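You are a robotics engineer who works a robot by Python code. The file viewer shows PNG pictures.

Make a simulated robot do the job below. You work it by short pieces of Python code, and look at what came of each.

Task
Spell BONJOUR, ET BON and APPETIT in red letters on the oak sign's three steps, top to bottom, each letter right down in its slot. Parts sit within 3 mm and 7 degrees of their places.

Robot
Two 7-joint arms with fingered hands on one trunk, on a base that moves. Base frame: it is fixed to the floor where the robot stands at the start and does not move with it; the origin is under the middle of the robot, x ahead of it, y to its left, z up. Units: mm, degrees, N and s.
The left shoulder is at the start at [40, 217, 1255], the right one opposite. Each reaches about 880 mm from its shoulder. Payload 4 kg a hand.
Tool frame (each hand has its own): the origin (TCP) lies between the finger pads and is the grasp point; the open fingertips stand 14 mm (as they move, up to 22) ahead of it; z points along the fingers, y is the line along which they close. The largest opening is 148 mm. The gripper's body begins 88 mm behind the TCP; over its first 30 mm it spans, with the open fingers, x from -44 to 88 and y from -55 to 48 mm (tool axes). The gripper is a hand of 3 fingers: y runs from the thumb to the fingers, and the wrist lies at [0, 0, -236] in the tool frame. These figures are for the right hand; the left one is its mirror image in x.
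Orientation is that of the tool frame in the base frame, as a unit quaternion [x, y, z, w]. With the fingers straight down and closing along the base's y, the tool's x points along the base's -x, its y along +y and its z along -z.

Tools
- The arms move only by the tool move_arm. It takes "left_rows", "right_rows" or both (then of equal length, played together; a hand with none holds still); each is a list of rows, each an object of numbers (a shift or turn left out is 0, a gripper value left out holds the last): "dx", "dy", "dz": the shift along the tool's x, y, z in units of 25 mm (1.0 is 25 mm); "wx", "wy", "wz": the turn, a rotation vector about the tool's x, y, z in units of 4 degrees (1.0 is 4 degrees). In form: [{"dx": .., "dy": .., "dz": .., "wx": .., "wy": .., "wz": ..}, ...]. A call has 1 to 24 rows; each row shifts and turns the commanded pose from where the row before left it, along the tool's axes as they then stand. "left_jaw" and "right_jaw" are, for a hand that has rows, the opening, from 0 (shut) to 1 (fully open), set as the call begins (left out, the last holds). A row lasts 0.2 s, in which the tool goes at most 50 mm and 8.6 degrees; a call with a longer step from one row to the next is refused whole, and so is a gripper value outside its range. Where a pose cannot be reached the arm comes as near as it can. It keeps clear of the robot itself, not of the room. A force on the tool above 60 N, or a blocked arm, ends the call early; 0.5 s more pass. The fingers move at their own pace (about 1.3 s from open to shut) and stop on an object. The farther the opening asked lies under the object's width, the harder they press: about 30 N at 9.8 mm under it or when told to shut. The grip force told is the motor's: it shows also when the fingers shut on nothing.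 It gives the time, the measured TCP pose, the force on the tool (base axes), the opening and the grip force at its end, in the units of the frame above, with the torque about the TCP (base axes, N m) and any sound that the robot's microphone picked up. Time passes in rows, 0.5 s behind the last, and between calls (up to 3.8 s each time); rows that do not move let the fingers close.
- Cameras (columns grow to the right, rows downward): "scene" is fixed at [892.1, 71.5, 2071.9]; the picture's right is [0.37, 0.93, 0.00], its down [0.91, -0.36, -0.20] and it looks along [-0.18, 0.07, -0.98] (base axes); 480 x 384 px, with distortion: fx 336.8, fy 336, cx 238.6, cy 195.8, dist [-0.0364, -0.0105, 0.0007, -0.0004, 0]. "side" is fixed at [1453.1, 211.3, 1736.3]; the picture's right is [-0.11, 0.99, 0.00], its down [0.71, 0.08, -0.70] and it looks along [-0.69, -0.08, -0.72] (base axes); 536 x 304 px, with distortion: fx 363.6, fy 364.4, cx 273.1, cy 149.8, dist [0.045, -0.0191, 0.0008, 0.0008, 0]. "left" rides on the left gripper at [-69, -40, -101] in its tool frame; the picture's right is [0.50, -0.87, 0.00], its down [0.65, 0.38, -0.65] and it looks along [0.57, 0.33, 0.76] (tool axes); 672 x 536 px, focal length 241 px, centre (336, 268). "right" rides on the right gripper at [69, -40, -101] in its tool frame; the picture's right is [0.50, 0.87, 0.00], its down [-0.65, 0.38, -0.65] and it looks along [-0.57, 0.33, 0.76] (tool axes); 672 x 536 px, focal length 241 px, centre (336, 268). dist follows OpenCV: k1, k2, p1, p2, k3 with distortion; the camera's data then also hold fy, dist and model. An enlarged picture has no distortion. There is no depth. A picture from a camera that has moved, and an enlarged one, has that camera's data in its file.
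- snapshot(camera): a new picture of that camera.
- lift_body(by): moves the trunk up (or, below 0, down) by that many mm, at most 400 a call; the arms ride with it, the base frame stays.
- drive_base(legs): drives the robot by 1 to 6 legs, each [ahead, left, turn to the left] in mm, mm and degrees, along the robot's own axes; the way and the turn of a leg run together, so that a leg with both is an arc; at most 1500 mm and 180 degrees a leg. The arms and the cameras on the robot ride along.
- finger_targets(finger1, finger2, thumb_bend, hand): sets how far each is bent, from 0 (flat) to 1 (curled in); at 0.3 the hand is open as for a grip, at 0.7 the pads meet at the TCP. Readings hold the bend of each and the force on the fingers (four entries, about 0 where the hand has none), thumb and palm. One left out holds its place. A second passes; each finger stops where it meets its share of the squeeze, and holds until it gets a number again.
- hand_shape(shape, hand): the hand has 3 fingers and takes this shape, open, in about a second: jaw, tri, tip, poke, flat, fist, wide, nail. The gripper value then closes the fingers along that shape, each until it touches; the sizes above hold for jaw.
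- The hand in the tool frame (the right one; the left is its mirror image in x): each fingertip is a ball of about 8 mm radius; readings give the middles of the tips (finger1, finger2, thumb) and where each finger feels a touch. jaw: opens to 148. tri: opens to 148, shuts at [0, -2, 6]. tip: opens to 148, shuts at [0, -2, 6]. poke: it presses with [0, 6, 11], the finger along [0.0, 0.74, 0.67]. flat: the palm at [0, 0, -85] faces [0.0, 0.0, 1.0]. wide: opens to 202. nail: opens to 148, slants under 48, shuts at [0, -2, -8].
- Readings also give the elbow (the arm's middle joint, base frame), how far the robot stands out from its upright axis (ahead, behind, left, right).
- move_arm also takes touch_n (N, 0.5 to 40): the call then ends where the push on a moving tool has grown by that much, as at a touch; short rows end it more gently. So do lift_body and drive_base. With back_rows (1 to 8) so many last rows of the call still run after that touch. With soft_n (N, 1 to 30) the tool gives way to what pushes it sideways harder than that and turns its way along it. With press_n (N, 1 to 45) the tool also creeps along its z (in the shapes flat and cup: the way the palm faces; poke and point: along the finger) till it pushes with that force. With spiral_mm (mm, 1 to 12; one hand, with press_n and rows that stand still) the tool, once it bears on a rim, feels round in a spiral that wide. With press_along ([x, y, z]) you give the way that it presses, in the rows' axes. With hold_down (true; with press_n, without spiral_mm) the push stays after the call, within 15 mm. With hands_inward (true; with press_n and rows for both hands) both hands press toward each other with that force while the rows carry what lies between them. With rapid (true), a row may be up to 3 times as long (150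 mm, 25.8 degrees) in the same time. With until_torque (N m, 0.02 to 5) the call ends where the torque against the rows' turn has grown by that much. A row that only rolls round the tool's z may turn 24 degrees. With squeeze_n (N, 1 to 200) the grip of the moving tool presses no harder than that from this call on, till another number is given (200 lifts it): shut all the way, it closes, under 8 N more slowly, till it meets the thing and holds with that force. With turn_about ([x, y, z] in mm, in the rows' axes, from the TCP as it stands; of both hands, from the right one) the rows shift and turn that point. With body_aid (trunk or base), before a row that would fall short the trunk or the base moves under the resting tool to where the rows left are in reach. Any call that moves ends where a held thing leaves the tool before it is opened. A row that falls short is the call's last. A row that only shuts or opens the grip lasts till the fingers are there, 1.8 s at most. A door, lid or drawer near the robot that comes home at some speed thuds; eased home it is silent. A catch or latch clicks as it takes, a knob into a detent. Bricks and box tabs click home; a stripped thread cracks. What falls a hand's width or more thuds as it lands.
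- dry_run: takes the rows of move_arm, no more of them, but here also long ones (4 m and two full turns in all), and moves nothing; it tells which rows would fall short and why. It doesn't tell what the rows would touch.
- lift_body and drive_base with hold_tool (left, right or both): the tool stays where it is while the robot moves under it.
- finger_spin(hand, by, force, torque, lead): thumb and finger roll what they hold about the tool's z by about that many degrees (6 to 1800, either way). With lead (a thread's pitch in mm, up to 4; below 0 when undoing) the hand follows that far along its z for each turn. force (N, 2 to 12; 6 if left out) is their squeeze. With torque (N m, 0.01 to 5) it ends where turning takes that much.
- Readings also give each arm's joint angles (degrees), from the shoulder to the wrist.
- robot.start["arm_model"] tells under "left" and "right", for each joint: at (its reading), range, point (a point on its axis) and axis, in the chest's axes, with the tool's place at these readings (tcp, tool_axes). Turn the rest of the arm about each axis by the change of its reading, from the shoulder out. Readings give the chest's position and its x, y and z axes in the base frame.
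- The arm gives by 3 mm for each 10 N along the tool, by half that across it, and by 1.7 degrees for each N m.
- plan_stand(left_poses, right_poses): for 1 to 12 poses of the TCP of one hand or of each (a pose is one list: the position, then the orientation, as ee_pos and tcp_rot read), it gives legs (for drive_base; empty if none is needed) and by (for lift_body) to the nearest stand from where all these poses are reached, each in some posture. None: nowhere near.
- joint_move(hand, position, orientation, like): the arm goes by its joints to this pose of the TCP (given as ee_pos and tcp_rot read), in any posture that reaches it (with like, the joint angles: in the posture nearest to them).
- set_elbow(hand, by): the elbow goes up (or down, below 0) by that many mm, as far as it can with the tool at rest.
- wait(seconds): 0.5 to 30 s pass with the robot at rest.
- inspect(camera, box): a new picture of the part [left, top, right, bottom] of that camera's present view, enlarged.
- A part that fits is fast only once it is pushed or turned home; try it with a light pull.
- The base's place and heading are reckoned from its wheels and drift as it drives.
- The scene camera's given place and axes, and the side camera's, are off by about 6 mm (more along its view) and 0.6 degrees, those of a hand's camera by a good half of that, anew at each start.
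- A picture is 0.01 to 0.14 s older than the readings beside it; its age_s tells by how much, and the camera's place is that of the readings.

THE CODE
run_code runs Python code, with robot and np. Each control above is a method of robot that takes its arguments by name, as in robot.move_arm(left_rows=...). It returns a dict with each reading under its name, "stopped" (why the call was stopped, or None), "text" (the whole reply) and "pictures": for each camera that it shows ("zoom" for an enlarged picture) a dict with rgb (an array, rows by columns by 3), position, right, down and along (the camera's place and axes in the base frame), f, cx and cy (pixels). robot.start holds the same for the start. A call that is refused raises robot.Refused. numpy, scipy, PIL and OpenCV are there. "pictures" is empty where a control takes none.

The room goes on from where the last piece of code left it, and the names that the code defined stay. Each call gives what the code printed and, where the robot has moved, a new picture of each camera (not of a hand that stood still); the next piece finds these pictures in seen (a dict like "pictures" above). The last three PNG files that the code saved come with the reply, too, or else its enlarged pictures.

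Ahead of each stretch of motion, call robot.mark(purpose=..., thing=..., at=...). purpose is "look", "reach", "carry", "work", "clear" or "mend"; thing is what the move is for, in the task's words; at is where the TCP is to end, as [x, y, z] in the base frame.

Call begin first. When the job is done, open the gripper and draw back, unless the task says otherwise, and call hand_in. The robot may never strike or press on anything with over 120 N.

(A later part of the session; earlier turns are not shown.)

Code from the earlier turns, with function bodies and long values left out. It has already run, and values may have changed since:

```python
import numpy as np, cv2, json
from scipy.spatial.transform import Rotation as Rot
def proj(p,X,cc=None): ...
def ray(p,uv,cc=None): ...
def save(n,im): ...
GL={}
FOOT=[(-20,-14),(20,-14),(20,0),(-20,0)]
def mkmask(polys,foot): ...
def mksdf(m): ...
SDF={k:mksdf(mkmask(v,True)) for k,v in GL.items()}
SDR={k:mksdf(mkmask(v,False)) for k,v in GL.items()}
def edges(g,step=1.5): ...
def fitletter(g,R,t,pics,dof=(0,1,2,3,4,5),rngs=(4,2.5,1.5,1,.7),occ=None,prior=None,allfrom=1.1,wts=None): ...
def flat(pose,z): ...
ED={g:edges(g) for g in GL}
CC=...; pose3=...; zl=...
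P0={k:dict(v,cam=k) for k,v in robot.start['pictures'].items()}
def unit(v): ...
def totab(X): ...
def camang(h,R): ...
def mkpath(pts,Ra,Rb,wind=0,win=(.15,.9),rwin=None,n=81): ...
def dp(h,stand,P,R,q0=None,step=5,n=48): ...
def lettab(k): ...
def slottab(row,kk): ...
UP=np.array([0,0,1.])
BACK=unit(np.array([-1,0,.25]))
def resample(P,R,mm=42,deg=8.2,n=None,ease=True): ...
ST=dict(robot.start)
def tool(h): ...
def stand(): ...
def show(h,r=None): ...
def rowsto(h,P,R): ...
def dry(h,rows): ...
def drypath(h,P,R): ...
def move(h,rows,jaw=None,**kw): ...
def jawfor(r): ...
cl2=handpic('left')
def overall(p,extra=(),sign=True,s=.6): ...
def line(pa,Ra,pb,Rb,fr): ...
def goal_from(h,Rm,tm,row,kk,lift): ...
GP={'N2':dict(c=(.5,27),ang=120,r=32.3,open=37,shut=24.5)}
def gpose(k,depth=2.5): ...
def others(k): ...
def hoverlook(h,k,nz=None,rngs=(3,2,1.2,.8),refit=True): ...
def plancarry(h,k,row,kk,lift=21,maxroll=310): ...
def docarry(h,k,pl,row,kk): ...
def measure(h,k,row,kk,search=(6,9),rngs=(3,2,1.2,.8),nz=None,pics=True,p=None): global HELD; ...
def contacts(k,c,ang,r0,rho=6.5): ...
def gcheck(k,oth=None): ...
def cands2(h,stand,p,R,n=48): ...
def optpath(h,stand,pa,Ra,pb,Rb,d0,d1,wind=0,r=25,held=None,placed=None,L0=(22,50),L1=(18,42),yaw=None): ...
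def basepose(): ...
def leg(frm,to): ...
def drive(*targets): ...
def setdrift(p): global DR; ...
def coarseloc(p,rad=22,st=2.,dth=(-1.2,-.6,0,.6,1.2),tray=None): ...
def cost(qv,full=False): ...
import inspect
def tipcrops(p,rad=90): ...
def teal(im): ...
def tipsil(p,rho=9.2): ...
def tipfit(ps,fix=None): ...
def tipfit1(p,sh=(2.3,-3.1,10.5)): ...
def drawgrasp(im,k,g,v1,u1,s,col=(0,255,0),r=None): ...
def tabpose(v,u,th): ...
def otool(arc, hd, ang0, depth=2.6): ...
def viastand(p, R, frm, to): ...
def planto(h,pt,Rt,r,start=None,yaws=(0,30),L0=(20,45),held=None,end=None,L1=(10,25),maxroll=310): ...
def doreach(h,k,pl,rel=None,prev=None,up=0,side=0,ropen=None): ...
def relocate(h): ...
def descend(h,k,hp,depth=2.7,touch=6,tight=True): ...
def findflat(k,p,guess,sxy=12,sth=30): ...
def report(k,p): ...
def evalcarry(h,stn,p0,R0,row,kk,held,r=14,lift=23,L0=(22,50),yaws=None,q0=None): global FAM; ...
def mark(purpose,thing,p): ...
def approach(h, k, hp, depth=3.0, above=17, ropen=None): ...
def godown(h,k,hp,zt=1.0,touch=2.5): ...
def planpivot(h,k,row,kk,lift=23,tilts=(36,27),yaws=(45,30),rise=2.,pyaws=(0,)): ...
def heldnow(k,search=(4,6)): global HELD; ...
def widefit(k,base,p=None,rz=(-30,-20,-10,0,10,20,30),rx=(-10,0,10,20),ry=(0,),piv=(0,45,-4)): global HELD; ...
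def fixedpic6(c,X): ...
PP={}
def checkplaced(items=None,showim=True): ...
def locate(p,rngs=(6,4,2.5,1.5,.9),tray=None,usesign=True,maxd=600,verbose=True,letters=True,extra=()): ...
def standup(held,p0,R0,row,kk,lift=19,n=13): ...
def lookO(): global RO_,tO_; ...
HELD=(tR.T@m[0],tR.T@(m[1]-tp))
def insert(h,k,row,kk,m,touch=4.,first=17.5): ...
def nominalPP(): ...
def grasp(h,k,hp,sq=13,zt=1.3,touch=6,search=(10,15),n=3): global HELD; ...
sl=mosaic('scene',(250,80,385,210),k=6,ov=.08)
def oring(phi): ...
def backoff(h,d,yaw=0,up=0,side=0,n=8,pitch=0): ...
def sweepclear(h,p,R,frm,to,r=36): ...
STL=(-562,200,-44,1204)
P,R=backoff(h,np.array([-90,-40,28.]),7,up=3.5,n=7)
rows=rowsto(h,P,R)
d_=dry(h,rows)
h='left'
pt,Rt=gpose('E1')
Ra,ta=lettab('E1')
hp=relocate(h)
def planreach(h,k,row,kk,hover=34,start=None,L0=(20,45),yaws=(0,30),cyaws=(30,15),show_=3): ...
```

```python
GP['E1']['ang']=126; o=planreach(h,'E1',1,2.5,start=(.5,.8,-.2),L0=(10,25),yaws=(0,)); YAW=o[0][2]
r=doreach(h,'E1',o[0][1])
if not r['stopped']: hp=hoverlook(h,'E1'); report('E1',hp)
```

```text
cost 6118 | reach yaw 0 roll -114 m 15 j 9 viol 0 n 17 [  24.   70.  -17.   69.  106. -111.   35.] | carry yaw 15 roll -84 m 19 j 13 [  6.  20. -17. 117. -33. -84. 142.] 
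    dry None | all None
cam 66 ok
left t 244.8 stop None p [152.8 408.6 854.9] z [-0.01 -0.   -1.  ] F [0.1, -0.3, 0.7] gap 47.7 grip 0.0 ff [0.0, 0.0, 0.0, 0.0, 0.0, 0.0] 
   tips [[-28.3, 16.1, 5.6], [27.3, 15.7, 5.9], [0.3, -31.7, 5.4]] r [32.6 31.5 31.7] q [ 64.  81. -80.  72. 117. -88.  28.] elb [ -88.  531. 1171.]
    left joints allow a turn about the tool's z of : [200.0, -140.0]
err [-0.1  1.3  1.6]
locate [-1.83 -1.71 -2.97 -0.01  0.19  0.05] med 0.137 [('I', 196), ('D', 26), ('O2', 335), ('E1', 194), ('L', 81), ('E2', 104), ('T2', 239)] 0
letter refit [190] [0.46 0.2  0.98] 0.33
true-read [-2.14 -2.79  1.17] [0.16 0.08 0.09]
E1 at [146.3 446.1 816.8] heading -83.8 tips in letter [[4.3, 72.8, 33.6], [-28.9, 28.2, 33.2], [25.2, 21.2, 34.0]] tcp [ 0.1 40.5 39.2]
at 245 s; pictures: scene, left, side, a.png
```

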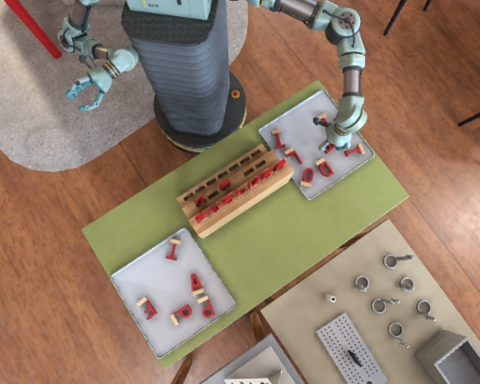

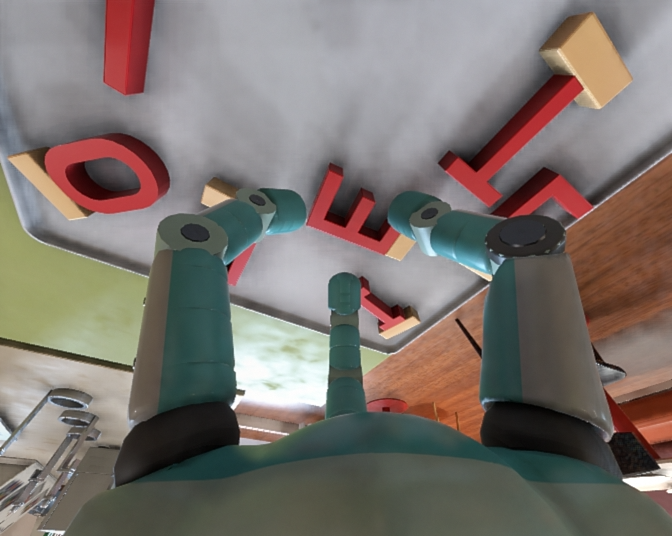

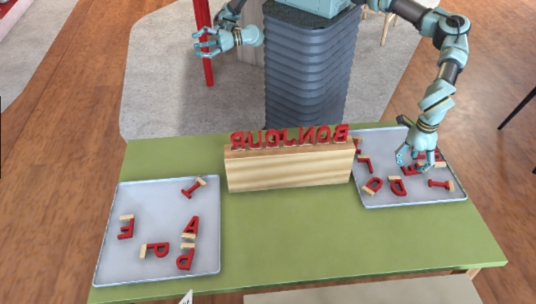

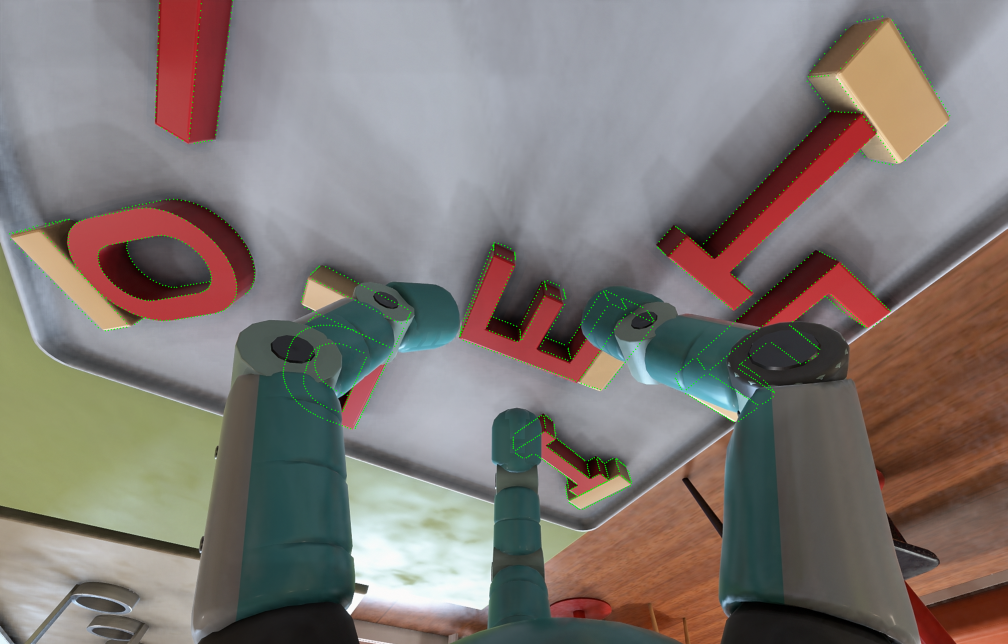

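```python
def letterview(p,k,s=8,z=0,R=None,t=None):
    if R is None: R,t=flat(pose3[k],zl)
    xs=np.arange(-30,30,1/s); ys=np.arange(70,-20,-1/s); X,Y=np.meshgrid(xs,ys); P=np.c_[X.ravel(),Y.ravel(),np.full(X.size,z)]@R.T+t
    uv=proj(p,P).astype(np.float32).reshape(X.shape+(2,)); im=np.ascontiguousarray(cv2.remap(p['rgb'],uv[...,0],uv[...,1],cv2.INTER_CUBIC)); E,_,_=ED[k[0]]
    for q in E[E[:,2]==0]: cv2.circle(im,(int((q[0]+30)*s),int((70-q[1])*s)),1,(0,255,0),-1)
    for y in range(-10,70,10): cv2.putText(im,str(y),(0,int((70-y)*s)+4),0,.4,(255,255,0),1)
    for x in range(-20,30,10): cv2.putText(im,str(x),(int((x+30)*s)-8,12),0,.4,(255,255,0),1)
    return im
save('a',np.hstack([letterview(hp,'E1'),letterview(sl,'E1'),letterview(sl,'E2')]))
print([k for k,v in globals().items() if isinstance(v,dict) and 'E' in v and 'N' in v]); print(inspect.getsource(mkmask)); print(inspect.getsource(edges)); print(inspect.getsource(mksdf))
```

```text
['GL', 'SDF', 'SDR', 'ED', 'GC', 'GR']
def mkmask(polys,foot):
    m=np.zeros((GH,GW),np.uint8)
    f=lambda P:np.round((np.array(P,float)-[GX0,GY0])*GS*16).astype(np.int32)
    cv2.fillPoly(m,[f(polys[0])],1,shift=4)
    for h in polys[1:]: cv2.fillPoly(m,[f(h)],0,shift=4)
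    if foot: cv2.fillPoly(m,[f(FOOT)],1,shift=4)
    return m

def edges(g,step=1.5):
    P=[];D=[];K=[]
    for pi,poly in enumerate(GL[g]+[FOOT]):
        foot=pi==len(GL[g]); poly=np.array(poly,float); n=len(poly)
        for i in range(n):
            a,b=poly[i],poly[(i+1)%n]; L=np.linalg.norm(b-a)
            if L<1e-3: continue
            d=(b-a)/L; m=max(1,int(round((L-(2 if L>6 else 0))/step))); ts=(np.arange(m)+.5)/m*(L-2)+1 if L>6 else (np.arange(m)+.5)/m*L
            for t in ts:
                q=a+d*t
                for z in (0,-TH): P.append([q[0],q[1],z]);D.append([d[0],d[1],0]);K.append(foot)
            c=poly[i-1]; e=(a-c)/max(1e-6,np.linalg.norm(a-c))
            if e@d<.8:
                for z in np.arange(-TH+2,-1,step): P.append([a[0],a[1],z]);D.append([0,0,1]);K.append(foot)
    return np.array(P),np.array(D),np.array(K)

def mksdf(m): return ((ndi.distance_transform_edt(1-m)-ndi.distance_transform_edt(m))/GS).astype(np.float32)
at 245 s; pictures: a.png
```

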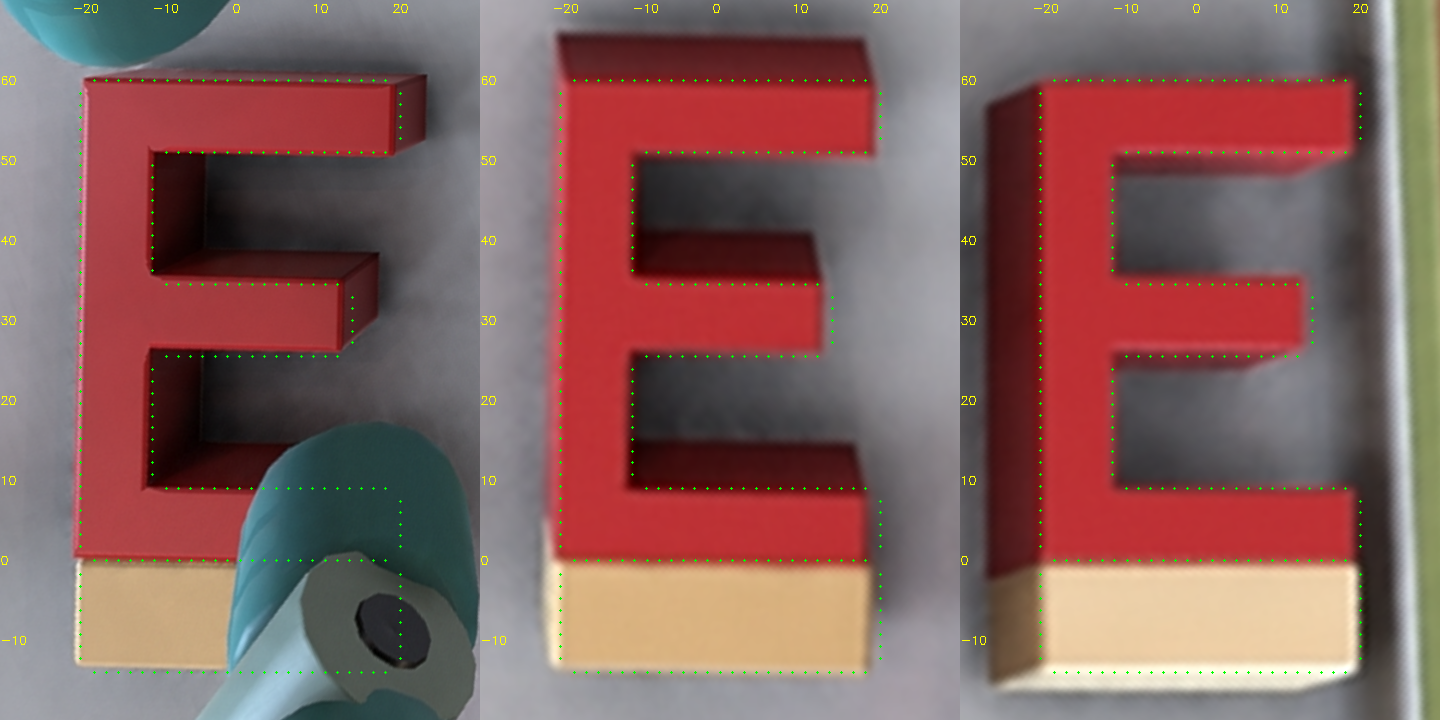

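```python
print(GL['E'],GL['T'],GL['I'],GL['A'],np.round(GL['P'][0],1).tolist(),FOOT, np.array_equal(SDF['E'],mksdf(mkmask(GL['E'],True))),np.array_equal(SDR['E'],mksdf(mkmask(GL['E'],False))))
def setglyph(g,polys):
    GL[g]=polys; SDF[g]=mksdf(mkmask(polys,True)); SDR[g]=mksdf(mkmask(polys,False)); ED[g]=edges(g)
setglyph('E',[[(-20,0),(19.3,0),(19.3,9),(-11,9),(-11,26.5),(13.2,26.5),(13.2,35.5),(-11,35.5),(-11,51),(19.3,51),(19.3,60),(-20,60)]])
for k in('E1','E2'):
    R_,t_,inf=fitletter('E',*flat(pose3[k],zl),[hp,sl],dof=(0,1,5),rngs=(2,1.2,.8),occ=None if k=='E2' else None,prior=[.1]*6) if False else fitletter('E',*flat(pose3[k],zl),[sl],dof=(0,1,5),rngs=(2,1.2,.8),prior=[.1]*6)
    print(k,inf); pose3[k]=np.array([t_[0],t_[1],np.degrees(np.arctan2(R_[1,0],R_[0,0]))])
hp=hoverlook(h,'E1',nz=hp['nz']); report('E1',hp); save('b',letterview(hp,'E1'))
oth=others('E1')
for c,ang in(((-2,39.5),126),((-3,40),126),((-3,39),124),((-3,40),128),((-4,40),128),((-3,38),122)):
    GP['E1']=dict(c=c,ang=ang,r=26,open=31.7,shut=22); gcheck('E1'); print('    ',contacts('E1',c,ang,31.7,4.8).round().tolist())
```

```text
[[(-20, 0), (20, 0), (20, 9), (-11, 9), (-11, 25.5), (14, 25.5), (14, 34.5), (-11, 34.5), (-11, 51), (20, 51), (20, 60), (-20, 60)]] [[(-4.5, 0), (4.5, 0), (4.5, 51), (20, 51), (20, 60), (-20, 60), (-20, 51), (-4.5, 51)]] [[(-12, 0), (12, 0), (12, 9), (4.5, 9), (4.5, 51), (12, 51), (12, 60), (-12, 60), (-12, 51), (-4.5, 51), (-4.5, 9), (-12, 9)]] [[(-20, 0), (-10.8, 0), (-8.3, 12), (8.3, 12), (10.8, 0), (20, 0), (7.5, 60), (-7.5, 60)], [(-6.4, 21), (6.4, 21), (0, 51.5)]] [[-20.0, 0.0], [-11.0, 0.0], [-11.0, 22.0], [1.0, 22.0], [5.0, 22.4], [8.7, 23.6], [12.2, 25.6], [15.1, 28.3], [17.5, 31.5], [19.1, 35.1], [19.9, 39.0], [19.9, 43.0], [19.1, 46.9], [17.5, 50.5], [15.1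, 53.7], [12.2, 56.4], [8.7, 58.4], [5.0, 59.6], [1.0, 60.0], [-20.0, 60.0]] [(-20, -14), (20, -14), (20, 0), (-20, 0)] True True
E1 {'n': [397], 'med': 0.1758788512679554, 'x': array([-0.09, -0.45, -1.09])}
E2 {'n': [365], 'med': 0.17418405007163215, 'x': array([-0.01, -0.12,  0.22])}
locate [-1.09 -1.84 -2.94 -0.05  0.01 -0.02] med 0.157 [('I', 198), ('D', 26), ('O2', 330), ('E1', 217), ('L', 81), ('E2', 102), ('T2', 241)] 0
letter refit [207] [-0.08  0.13  0.4 ] 0.12
true-read [-2.3  -2.49  1.1 ] [ 0.02 -0.05  0.03]
E1 at [146.8 446.5 816.8] heading -84.5 tips in letter [[4.1, 72.9, 33.6], [-28.6, 27.9, 33.1], [25.5, 21.5, 33.9]] tcp [ 0.2 40.5 39.2]
E1 open tips [[23.6, 20.9], [-31.0, 26.6], [1.3, 71.0]] own [3.8 3.  3. ] tray [16.9 24.7 18.2] contacts [[19.0, 24.0, 26.0, 14.0], [-26.0, 29.0, 27.0, 24.0], [1.0, 66.0, 27.0, 6.0]]
     [[18.0, 25.0, 24.0, 19.0], [-25.0, 29.0, 25.0, 24.0], [1.0, 65.0, 25.0, 6.0]]
E1 open tips [[22.6, 21.4], [-32.0, 27.1], [0.3, 71.5]] own [2.7 4.  3.5] tray [18.  24.5 17.1] contacts [[19.0, 24.0, 27.0, 13.0], [-26.0, 30.0, 26.0, 24.0], [-0.0, 66.0, 26.0, 6.0]]
     [[18.0, 25.0, 25.0, 18.0], [-25.0, 30.0, 24.0, 24.0], [-0.0, 65.0, 25.0, 6.0]]
E1 open tips [[23.3, 21.3], [-31.5, 25.1], [-0.8, 70.6]] own [3.3 3.5 2.6] tray [17.5 23.1 16.2] contacts [[19.0, 24.0, 27.0, 12.0], [-26.0, 28.0, 26.0, 26.0], [-1.0, 66.0, 27.0, 4.0]]
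     [[18.0, 25.0, 25.0, 16.0], [-25.0, 28.0, 24.0, 26.0], [-1.0, 65.0, 26.0, 4.0]]
E1 open tips [[22.0, 20.5], [-32.4, 28.1], [1.4, 71.4]] own [2.6 4.4 3.4] tray [17.8 25.2 18.4] contacts [[19.0, 23.0, 27.0, 6.0], [-26.0, 31.0, 25.0, 22.0], [1.0, 66.0, 27.0, 8.0]]
     [[17.0, 24.0, 26.0, 8.0], [-25.0, 31.0, 23.0, 22.0], [0.0, 65.0, 25.0, 8.0]]
E1 open tips [[21.0, 20.5], [-33.4, 28.1], [0.4, 71.4]] own [1.8 5.4 3.4] tray [18.6 24.6 17.4] contacts [[18.0, 23.0, 28.0, 0.0], [-26.0, 31.0, 24.0, 22.0], [-0.0, 66.0, 27.0, 8.0]]
     [[17.0, 24.0, 27.0, 0.0], [-25.0, 32.0, 22.0, 22.0], [-1.0, 65.0, 25.0, 8.0]]
E1 open tips [[23.9, 21.2], [-31.0, 23.1], [-1.9, 69.7]] own [3.9 3.  1.7] tray [17.1 21.9 15.4] contacts [[19.0, 24.0, 26.0, 10.0], [-26.0, 26.0, 26.0, 28.0], [-2.0, 66.0, 28.0, 2.0]]
     [[18.0, 25.0, 24.0, 14.0], [-25.0, 27.0, 24.0, 28.0], [-2.0, 65.0, 27.0, 2.0]]
at 245 s; pictures: a.png, b.png
```

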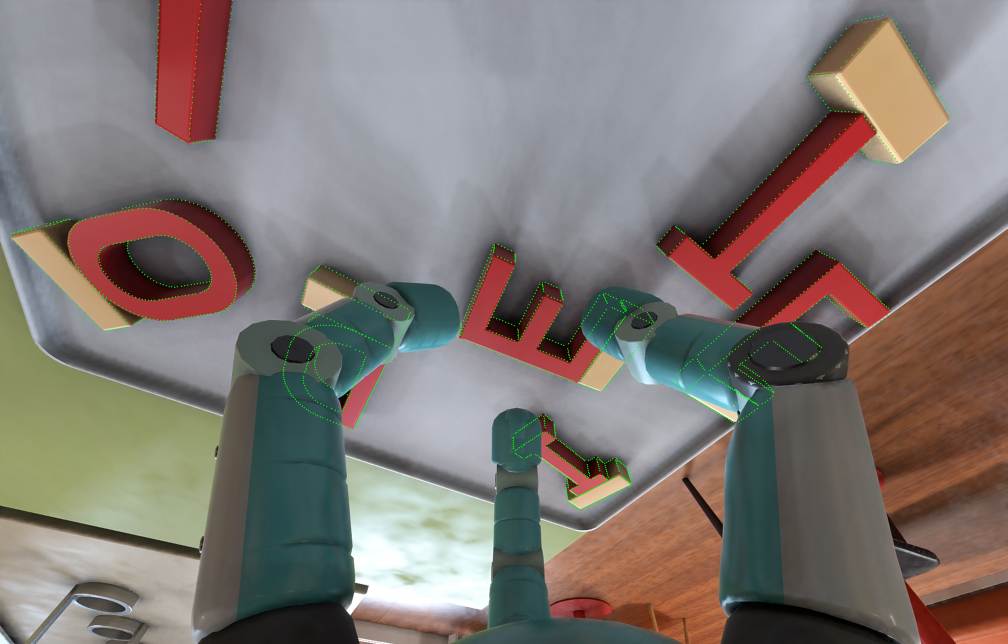

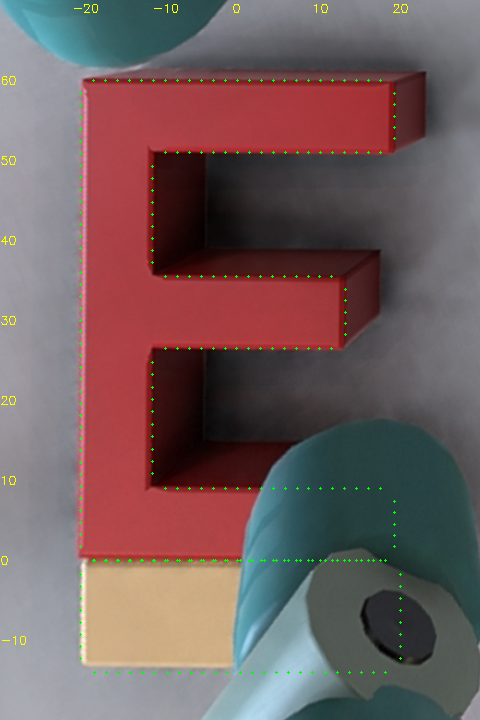

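```python
GP['E1']=dict(c=(-2.6,39.4),ang=127.5,r=26,open=31.8,shut=22.5); gcheck('E1')
r=grasp(h,'E1',hp,13,zt=1.5)
```

```text
E1 open tips [[22.6, 20.0], [-32.0, 27.2], [1.6, 70.9]] own [2.8 4.  2.9] tray [17.1 24.7 18.6] contacts [[19.0, 23.0, 27.0, 5.0], [-26.0, 30.0, 26.0, 22.0], [1.0, 66.0, 27.0, 7.0]]
err above [ 0.5 -1.3 -0. ]
left t 247.9 stop stopped in row 6 (left hand): the force on the tool changed by as much as was asked; the commanded pose now lies on the row's line, as far along as the tool got p [156.  411.1 819.2] z [ 0.  0. -1.] F [-0.5, 0.3, 3.3] gap 47.4 grip 0.1 ff [2.0, 1.3, 0.0, 0.1, 0.1, 0.0] 
   tips [[-27.1, 16.3, 6.9], [27.3, 15.7, 5.9], [0.3, -31.7, 5.4]] r [31.6 31.5 31.7] q [ 60.  78. -81.  67. 116. -82.  23.] elb [ -84.  523. 1159.]
    left_touch : [[-25.2, 15.8, 16.0], [26.3, 15.7, 14.9], None]
    left joints allow a turn about the tool's z of : [190.0, -150.0]
    stopped in row 6 (left hand) : the force on the tool changed by as much as was asked; the commanded pose now lies on the row's line, as far along as the tool got
err [0.5 1.1 2. ]
left t 249.3 stop None p [155.9 411.1 818.7] z [-0.  0. -1.] F [0.5, 0.6, 1.4] gap 37.1 grip 8.8 ff [9.5, 5.3, 0.0, 0.0, 8.7, 0.0] 
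   tips [[-21.4, 13.8, 4.3], [19.7, 10.4, 4.4], [-0.2, -26.7, 5.7]] r [25.5 22.3 26.7] q [ 60.  78. -81.  67. 116. -82.  23.] elb [ -82.  523. 1158.]
    left_mean force : [0.09, -0.2, 2.49]
    left_touch : [[-19.0, 12.0, 7.3], [15.9, 6.7, 4.4], [-0.8, -20.9, 6.1]]
    right_mean force : [0.0, 0.12, -0.04]
    left joints allow a turn about the tool's z of : [190.0, -150.0]
TCP above face 3.0
held n [209] med 0.07 tips in letter [[2.9, 65.6, -2.5], [-22.3, 32.9, -2.1], [18.5, 22.6, -4.5]] sdf [5.6 2.3 6.5] turn [-0.1 -1.5  4.9]
at 249 s; pictures: scene, left, side, b.png
```

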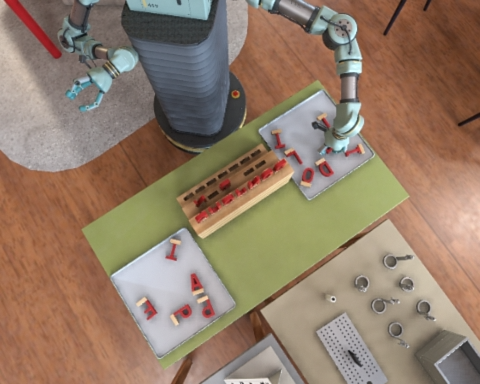

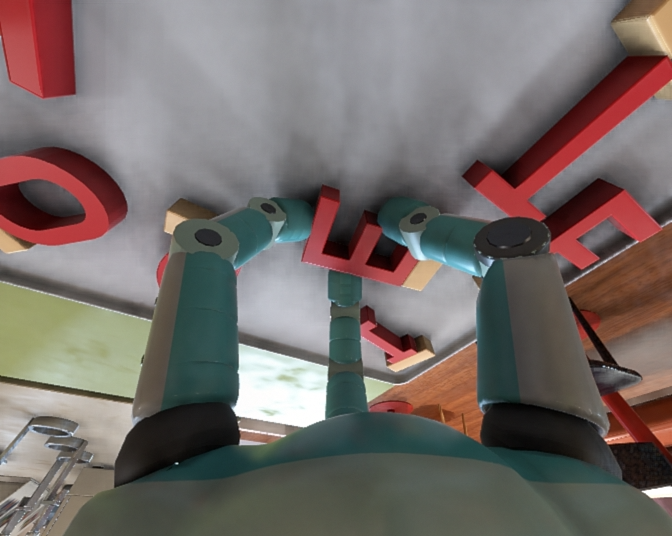

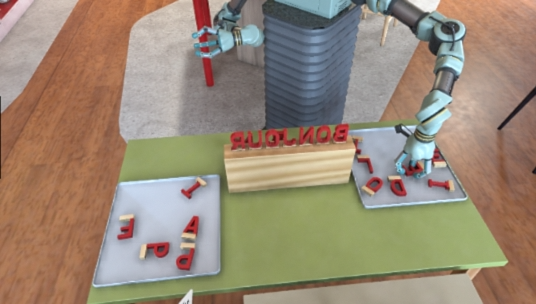

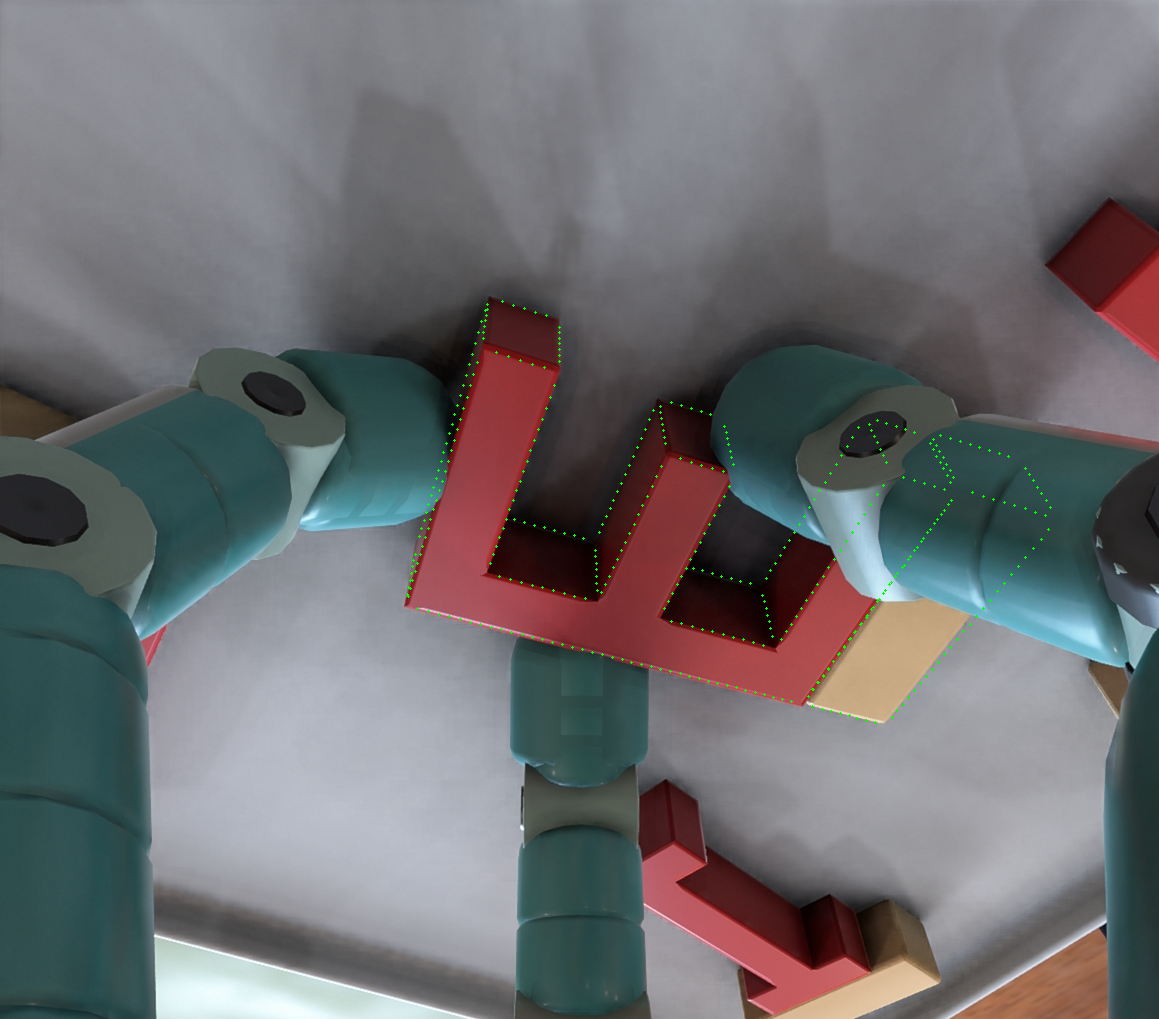

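```python
CC['left'][:3]+=tipsil(cl2)[2].T@np.array([0,0,-1.6]); HELD=(HELD[0],HELD[1]+[0,0,-1.6])
pl=plancarry(h,'E1',1,2.5,lift=24)
if pl is not None:
    r=docarry(h,'E1',pl,1,2.5)
    if not r['stopped']: g,m=measure(h,'E1',1,2.5,rngs=(4,3,2,1.2,.8))
```

```text
carry roll -81 len 397 m 19 jump 17 viol 1 [  9.  25. -24. 116. -29. -95. 143.] dry: None
rows 19 err [-2.5 -1.   0.2] [-0.04  0.28 -0.16]
left t 253.7 stop None p [ 71.5 127.8 960.4] z [ 1.    0.02 -0.  ] F [-0.1, -0.5, -0.6] gap 36.5 grip 9.5 ff [10.8, 0.2, 0.0, 0.0, 10.9, 0.1] 
   tips [[-20.8, 13.7, 5.4], [17.3, 10.1, 4.7], [0.0, -25.5, 4.4]] r [24.9 20.  25.5] q [  22.   40.  -48.  118.   -6. -123.  170.] elb [-147.  404.  940.]
    left_touch : [[-18.0, 8.8, 5.0], [11.6, 6.3, 4.8], [-2.5, -21.1, 4.4]]
    left joints allow a turn about the tool's z of : [360.0, -60.0]
locate [ 0.57 -3.69 -1.95 -0.12  0.06  0.04] med 0.122 [('D', 202), ('L', 136), ('T3', 36), ('B2', 27), ('N2', 178), ('O3', 125)] 253
held n [145] med 0.09 tips in letter [[4.7, 65.9, -5.2], [-24.7, 41.4, -5.2], [9.7, 21.8, -3.5]] sdf [5.9 4.7 4.7] turn [ 0.8  3.5 13.1]
hand cam (array([ -0.58, -20.82,  24.89]), array([-13.18,  -0.45,   3.46]))
joint    (array([ -1.14, -20.84,  24.92]), array([-13.04,  -0.19,   2.99])) [145, 117, 41] 0.12
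joint    (array([ -1.13, -20.77,  24.92]), array([-13.01,  -0.19,   3.13])) [146, 117, 39] 0.13
at 254 s; pictures: scene, left, side, a.png, b.png
```

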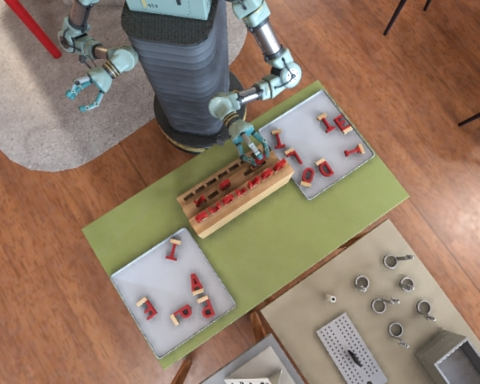

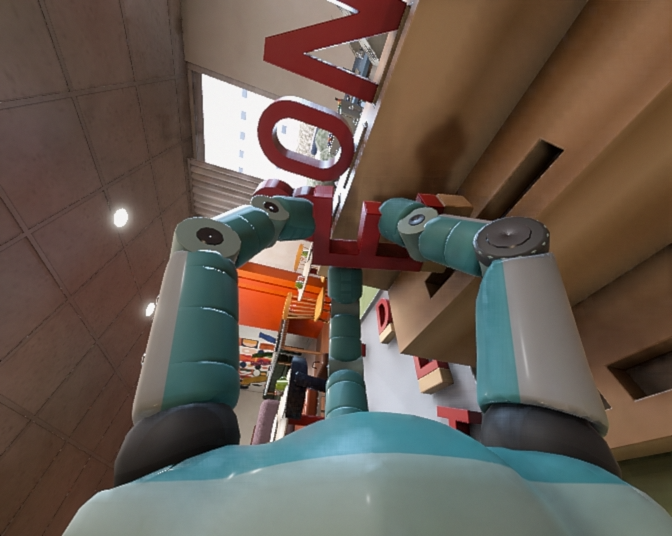

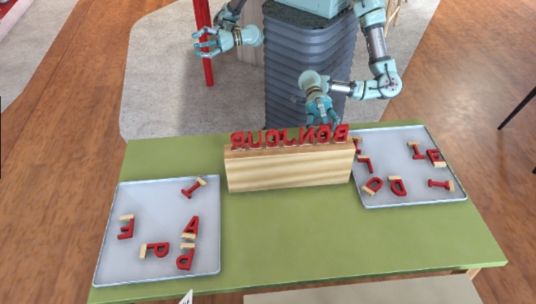

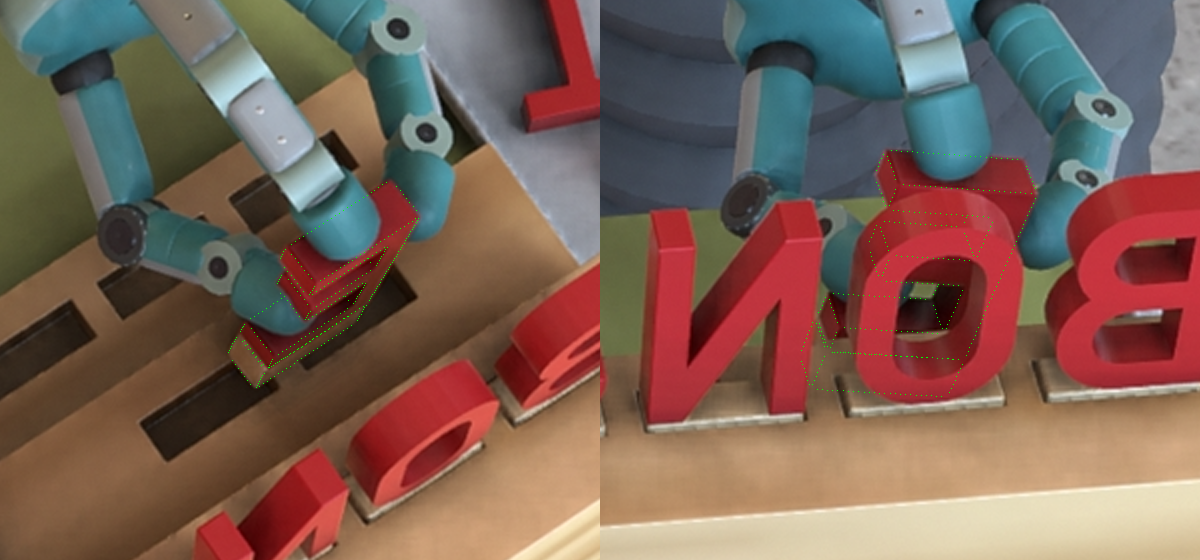

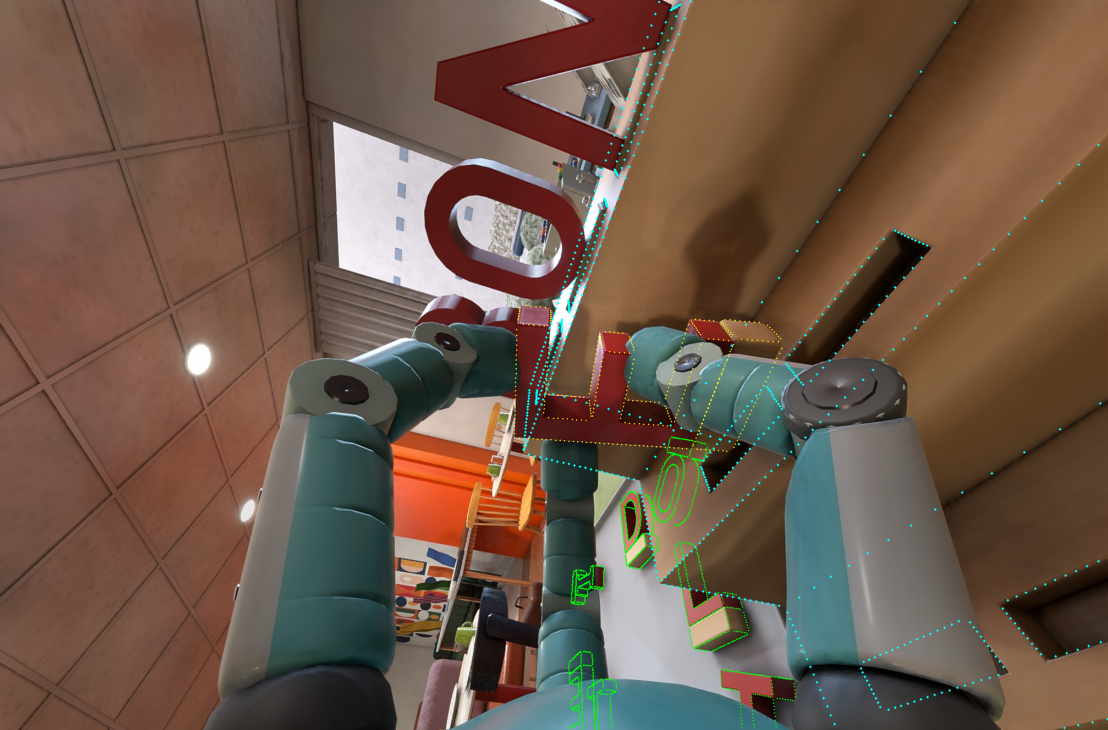

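```python
def realign(h,k,row,kk,m,lift=18.5):
    pg,Rg=goal_from(h,*m,row,kk,lift); p0,R0=tool(h); an=np.degrees(Rot.from_matrix(Rg@R0.T).magnitude()); n=int(max(3,an/4.5+1.5)); s=np.linspace(0,1,n+1)[1:]; e=.5*s+.5*(3*s**2-2*s**3)
    P,R=line(p0,R0,pg,Rg,e); P[:,2]=p0[2]+(pg[2]-p0[2])*s**2; mark('carry','letter '+k[0],pg-[0,0,lift-2]); r=move(h,rowsto(h,P,R)); show(h,r); return r
r=realign(h,'E1',1,2.5,m,lift=19)
g,m=measure(h,'E1',1,2.5,nz=g['nz'],search=(4,6))
```

```text
left t 254.9 stop None p [ 74.2 136.5 957.7] z [ 1.   -0.03  0.  ] F [0.2, -0.3, 0.5] gap 36.5 grip 8.8 ff [10.8, 0.3, 0.0, 0.0, 11.0, 0.1] 
   tips [[-20.8, 13.7, 5.4], [17.3, 10.1, 4.7], [0.2, -25.8, 4.6]] r [24.9 20.  25.8] q [  19.   43.  -46.  120.   -9. -117.  156.] elb [-149.  422.  943.]
    left_touch : [[-18.8, 9.3, 5.0], [12.3, 6.8, 5.1], [-2.8, -20.7, 4.9]]
    left joints allow a turn about the tool's z of : [360.0, -70.0]
locate [-0.35 -3.53 -3.31 -0.13  0.07  0.11] med 0.114 [('I', 199), ('D', 98), ('E2', 48), ('B2', 50), ('N2', 107), ('O3', 136)] 253
held n [146] med 0.05 tips in letter [[4.7, 67.0, -4.7], [-24.7, 42.6, -3.4], [9.7, 22.5, -3.7]] sdf [7.  4.7 4. ] turn [-0.1 -2.3  0.3]
hand cam (array([ 0.62, -0.86, 18.58]), array([-0.35, -0.36, -2.25]))
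joint    (array([ 1.36, -0.61, 18.61]), array([-0.22, -0.72, -0.02])) [147, 128, 37] 0.14
joint    (array([ 1.4 , -0.55, 18.6 ]), array([-0.18, -0.72, -0.06])) [147, 129, 35] 0.13
at 255 s; pictures: scene, left, side, a.png, b.png
```

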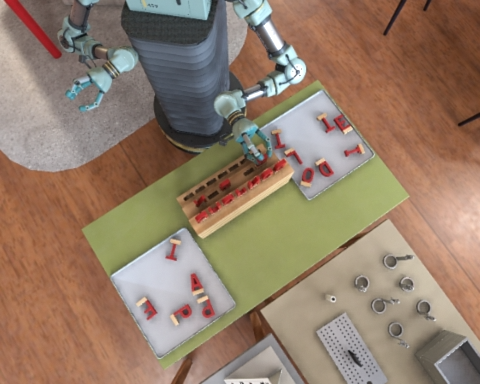

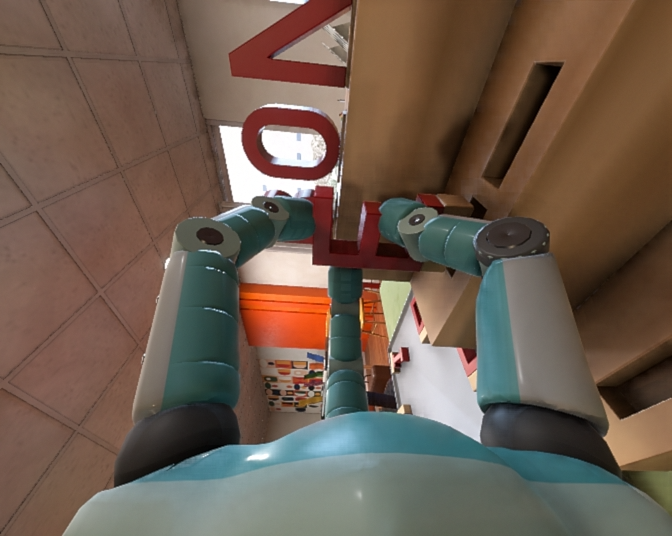

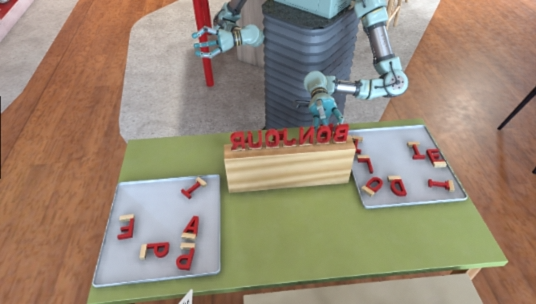

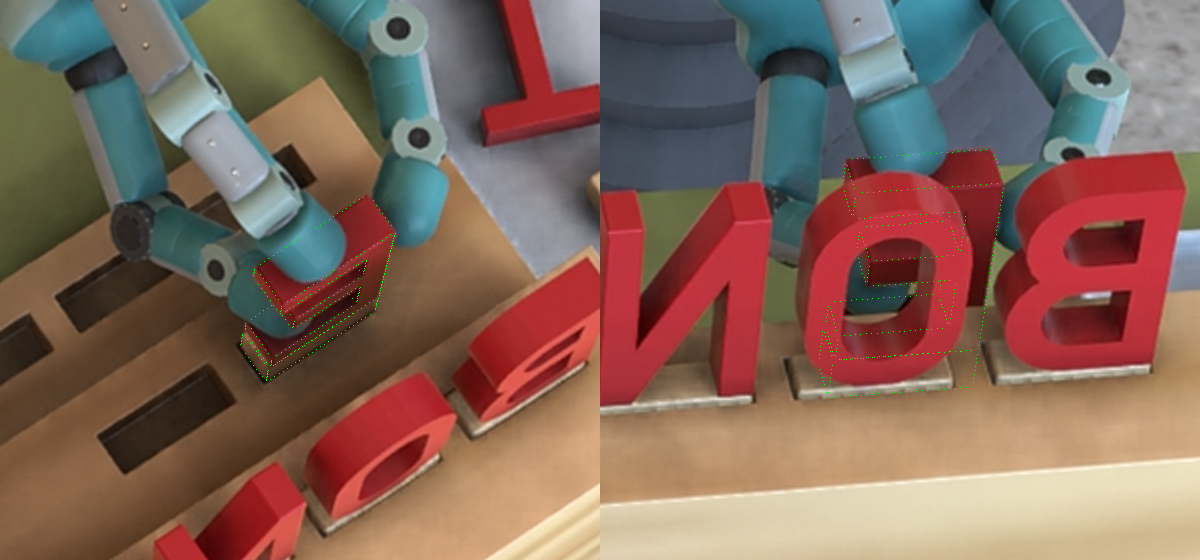

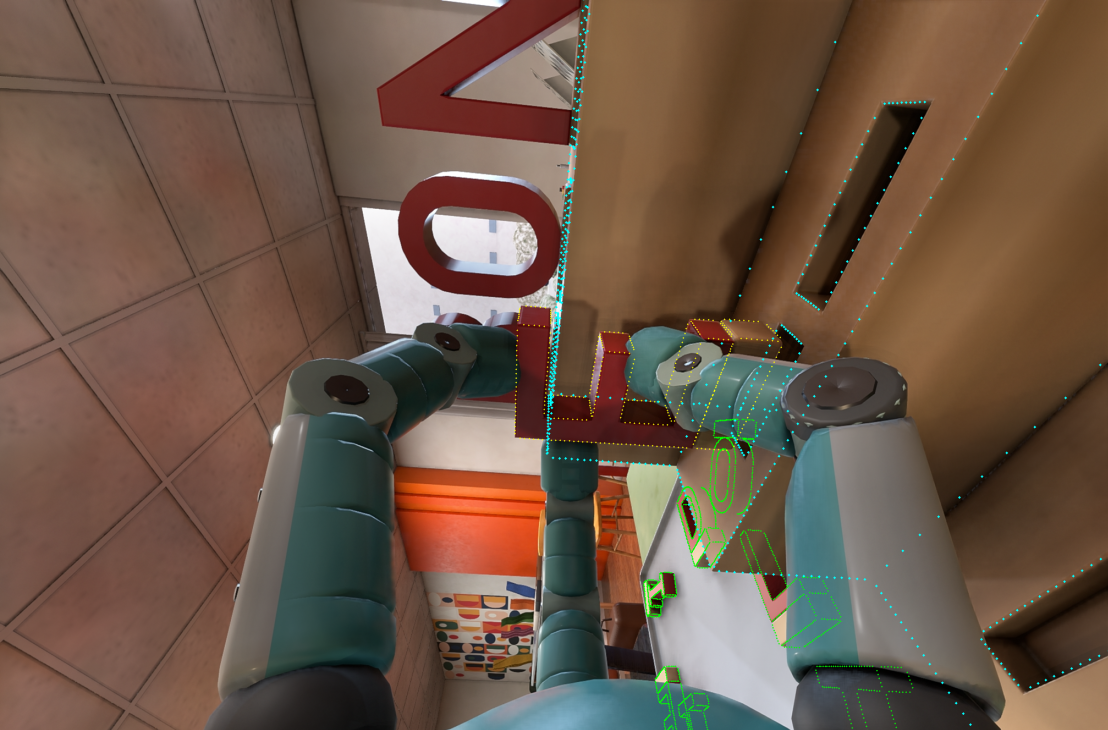

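```python
r=insert(h,'E1',1,2.5,m)
g,m=measure(h,'E1',1,2.5,nz=g['nz'],search=None); print('tcp in letter',(-HELD[0].T@HELD[1]).round(1))
```

```text
left t 258.7 stop stopped in row 14 (left hand): the force on the tool changed by as much as was asked; the commanded pose now lies on the row's line, as far along as the tool got p [ 73.  137.4 940.3] z [ 1.   -0.03 -0.01] F [0.2, -1.3, 3.0] gap 36.6 grip 12.8 ff [14.5, 2.8, 0.0, 0.0, 12.4, 0.0] 
   tips [[-21.8, 13.6, 5.0], [17.1, 9.8, 3.5], [-0.9, -23.9, 6.5]] r [25.7 19.7 23.9] q [  14.   40.  -41.  118.  -14. -111.  152.] elb [-173.  424.  925.]
    left_touch : [[-18.9, 8.2, 4.6], [11.7, 6.5, 4.1], [-3.3, -20.0, 5.1]]
    left joints allow a turn about the tool's z of : [360.0, -70.0]
    stopped in row 14 (left hand) : the force on the tool changed by as much as was asked; the commanded pose now lies on the row's line, as far along as the tool got
left to seat [-0.5  0.5 -0.9]
locate [ 0.38 -3.66 -2.17 -0.09  0.18 -0.05] med 0.108 [('I', 202), ('E2', 71), ('B2', 26), ('N2', 102), ('O3', 138)] 213
held n [145] med 0.05 tips in letter [[5.4, 65.4, -5.1], [-24.4, 40.1, -3.0], [9.6, 22.6, -6.1]] sdf [5.4 4.4 3.9] turn [ 0.  -2.  -0.3]
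hand cam (array([-0.59,  0.78,  2.3 ]), array([-0.07, -0.02, -1.94]))
joint    (array([-0.24,  0.97,  2.34]), array([ 0.27, -0.38, -0.34])) [135, 75, 43] 0.11
joint    (array([-1.88, -0.06,  2.2 ]), array([-0.46,  0.95, -0.38])) [134, 67, 43] 0.12
tcp in letter [-5.  41.8  0.2]
at 259 s; pictures: scene, left, side, a.png, b.png
```

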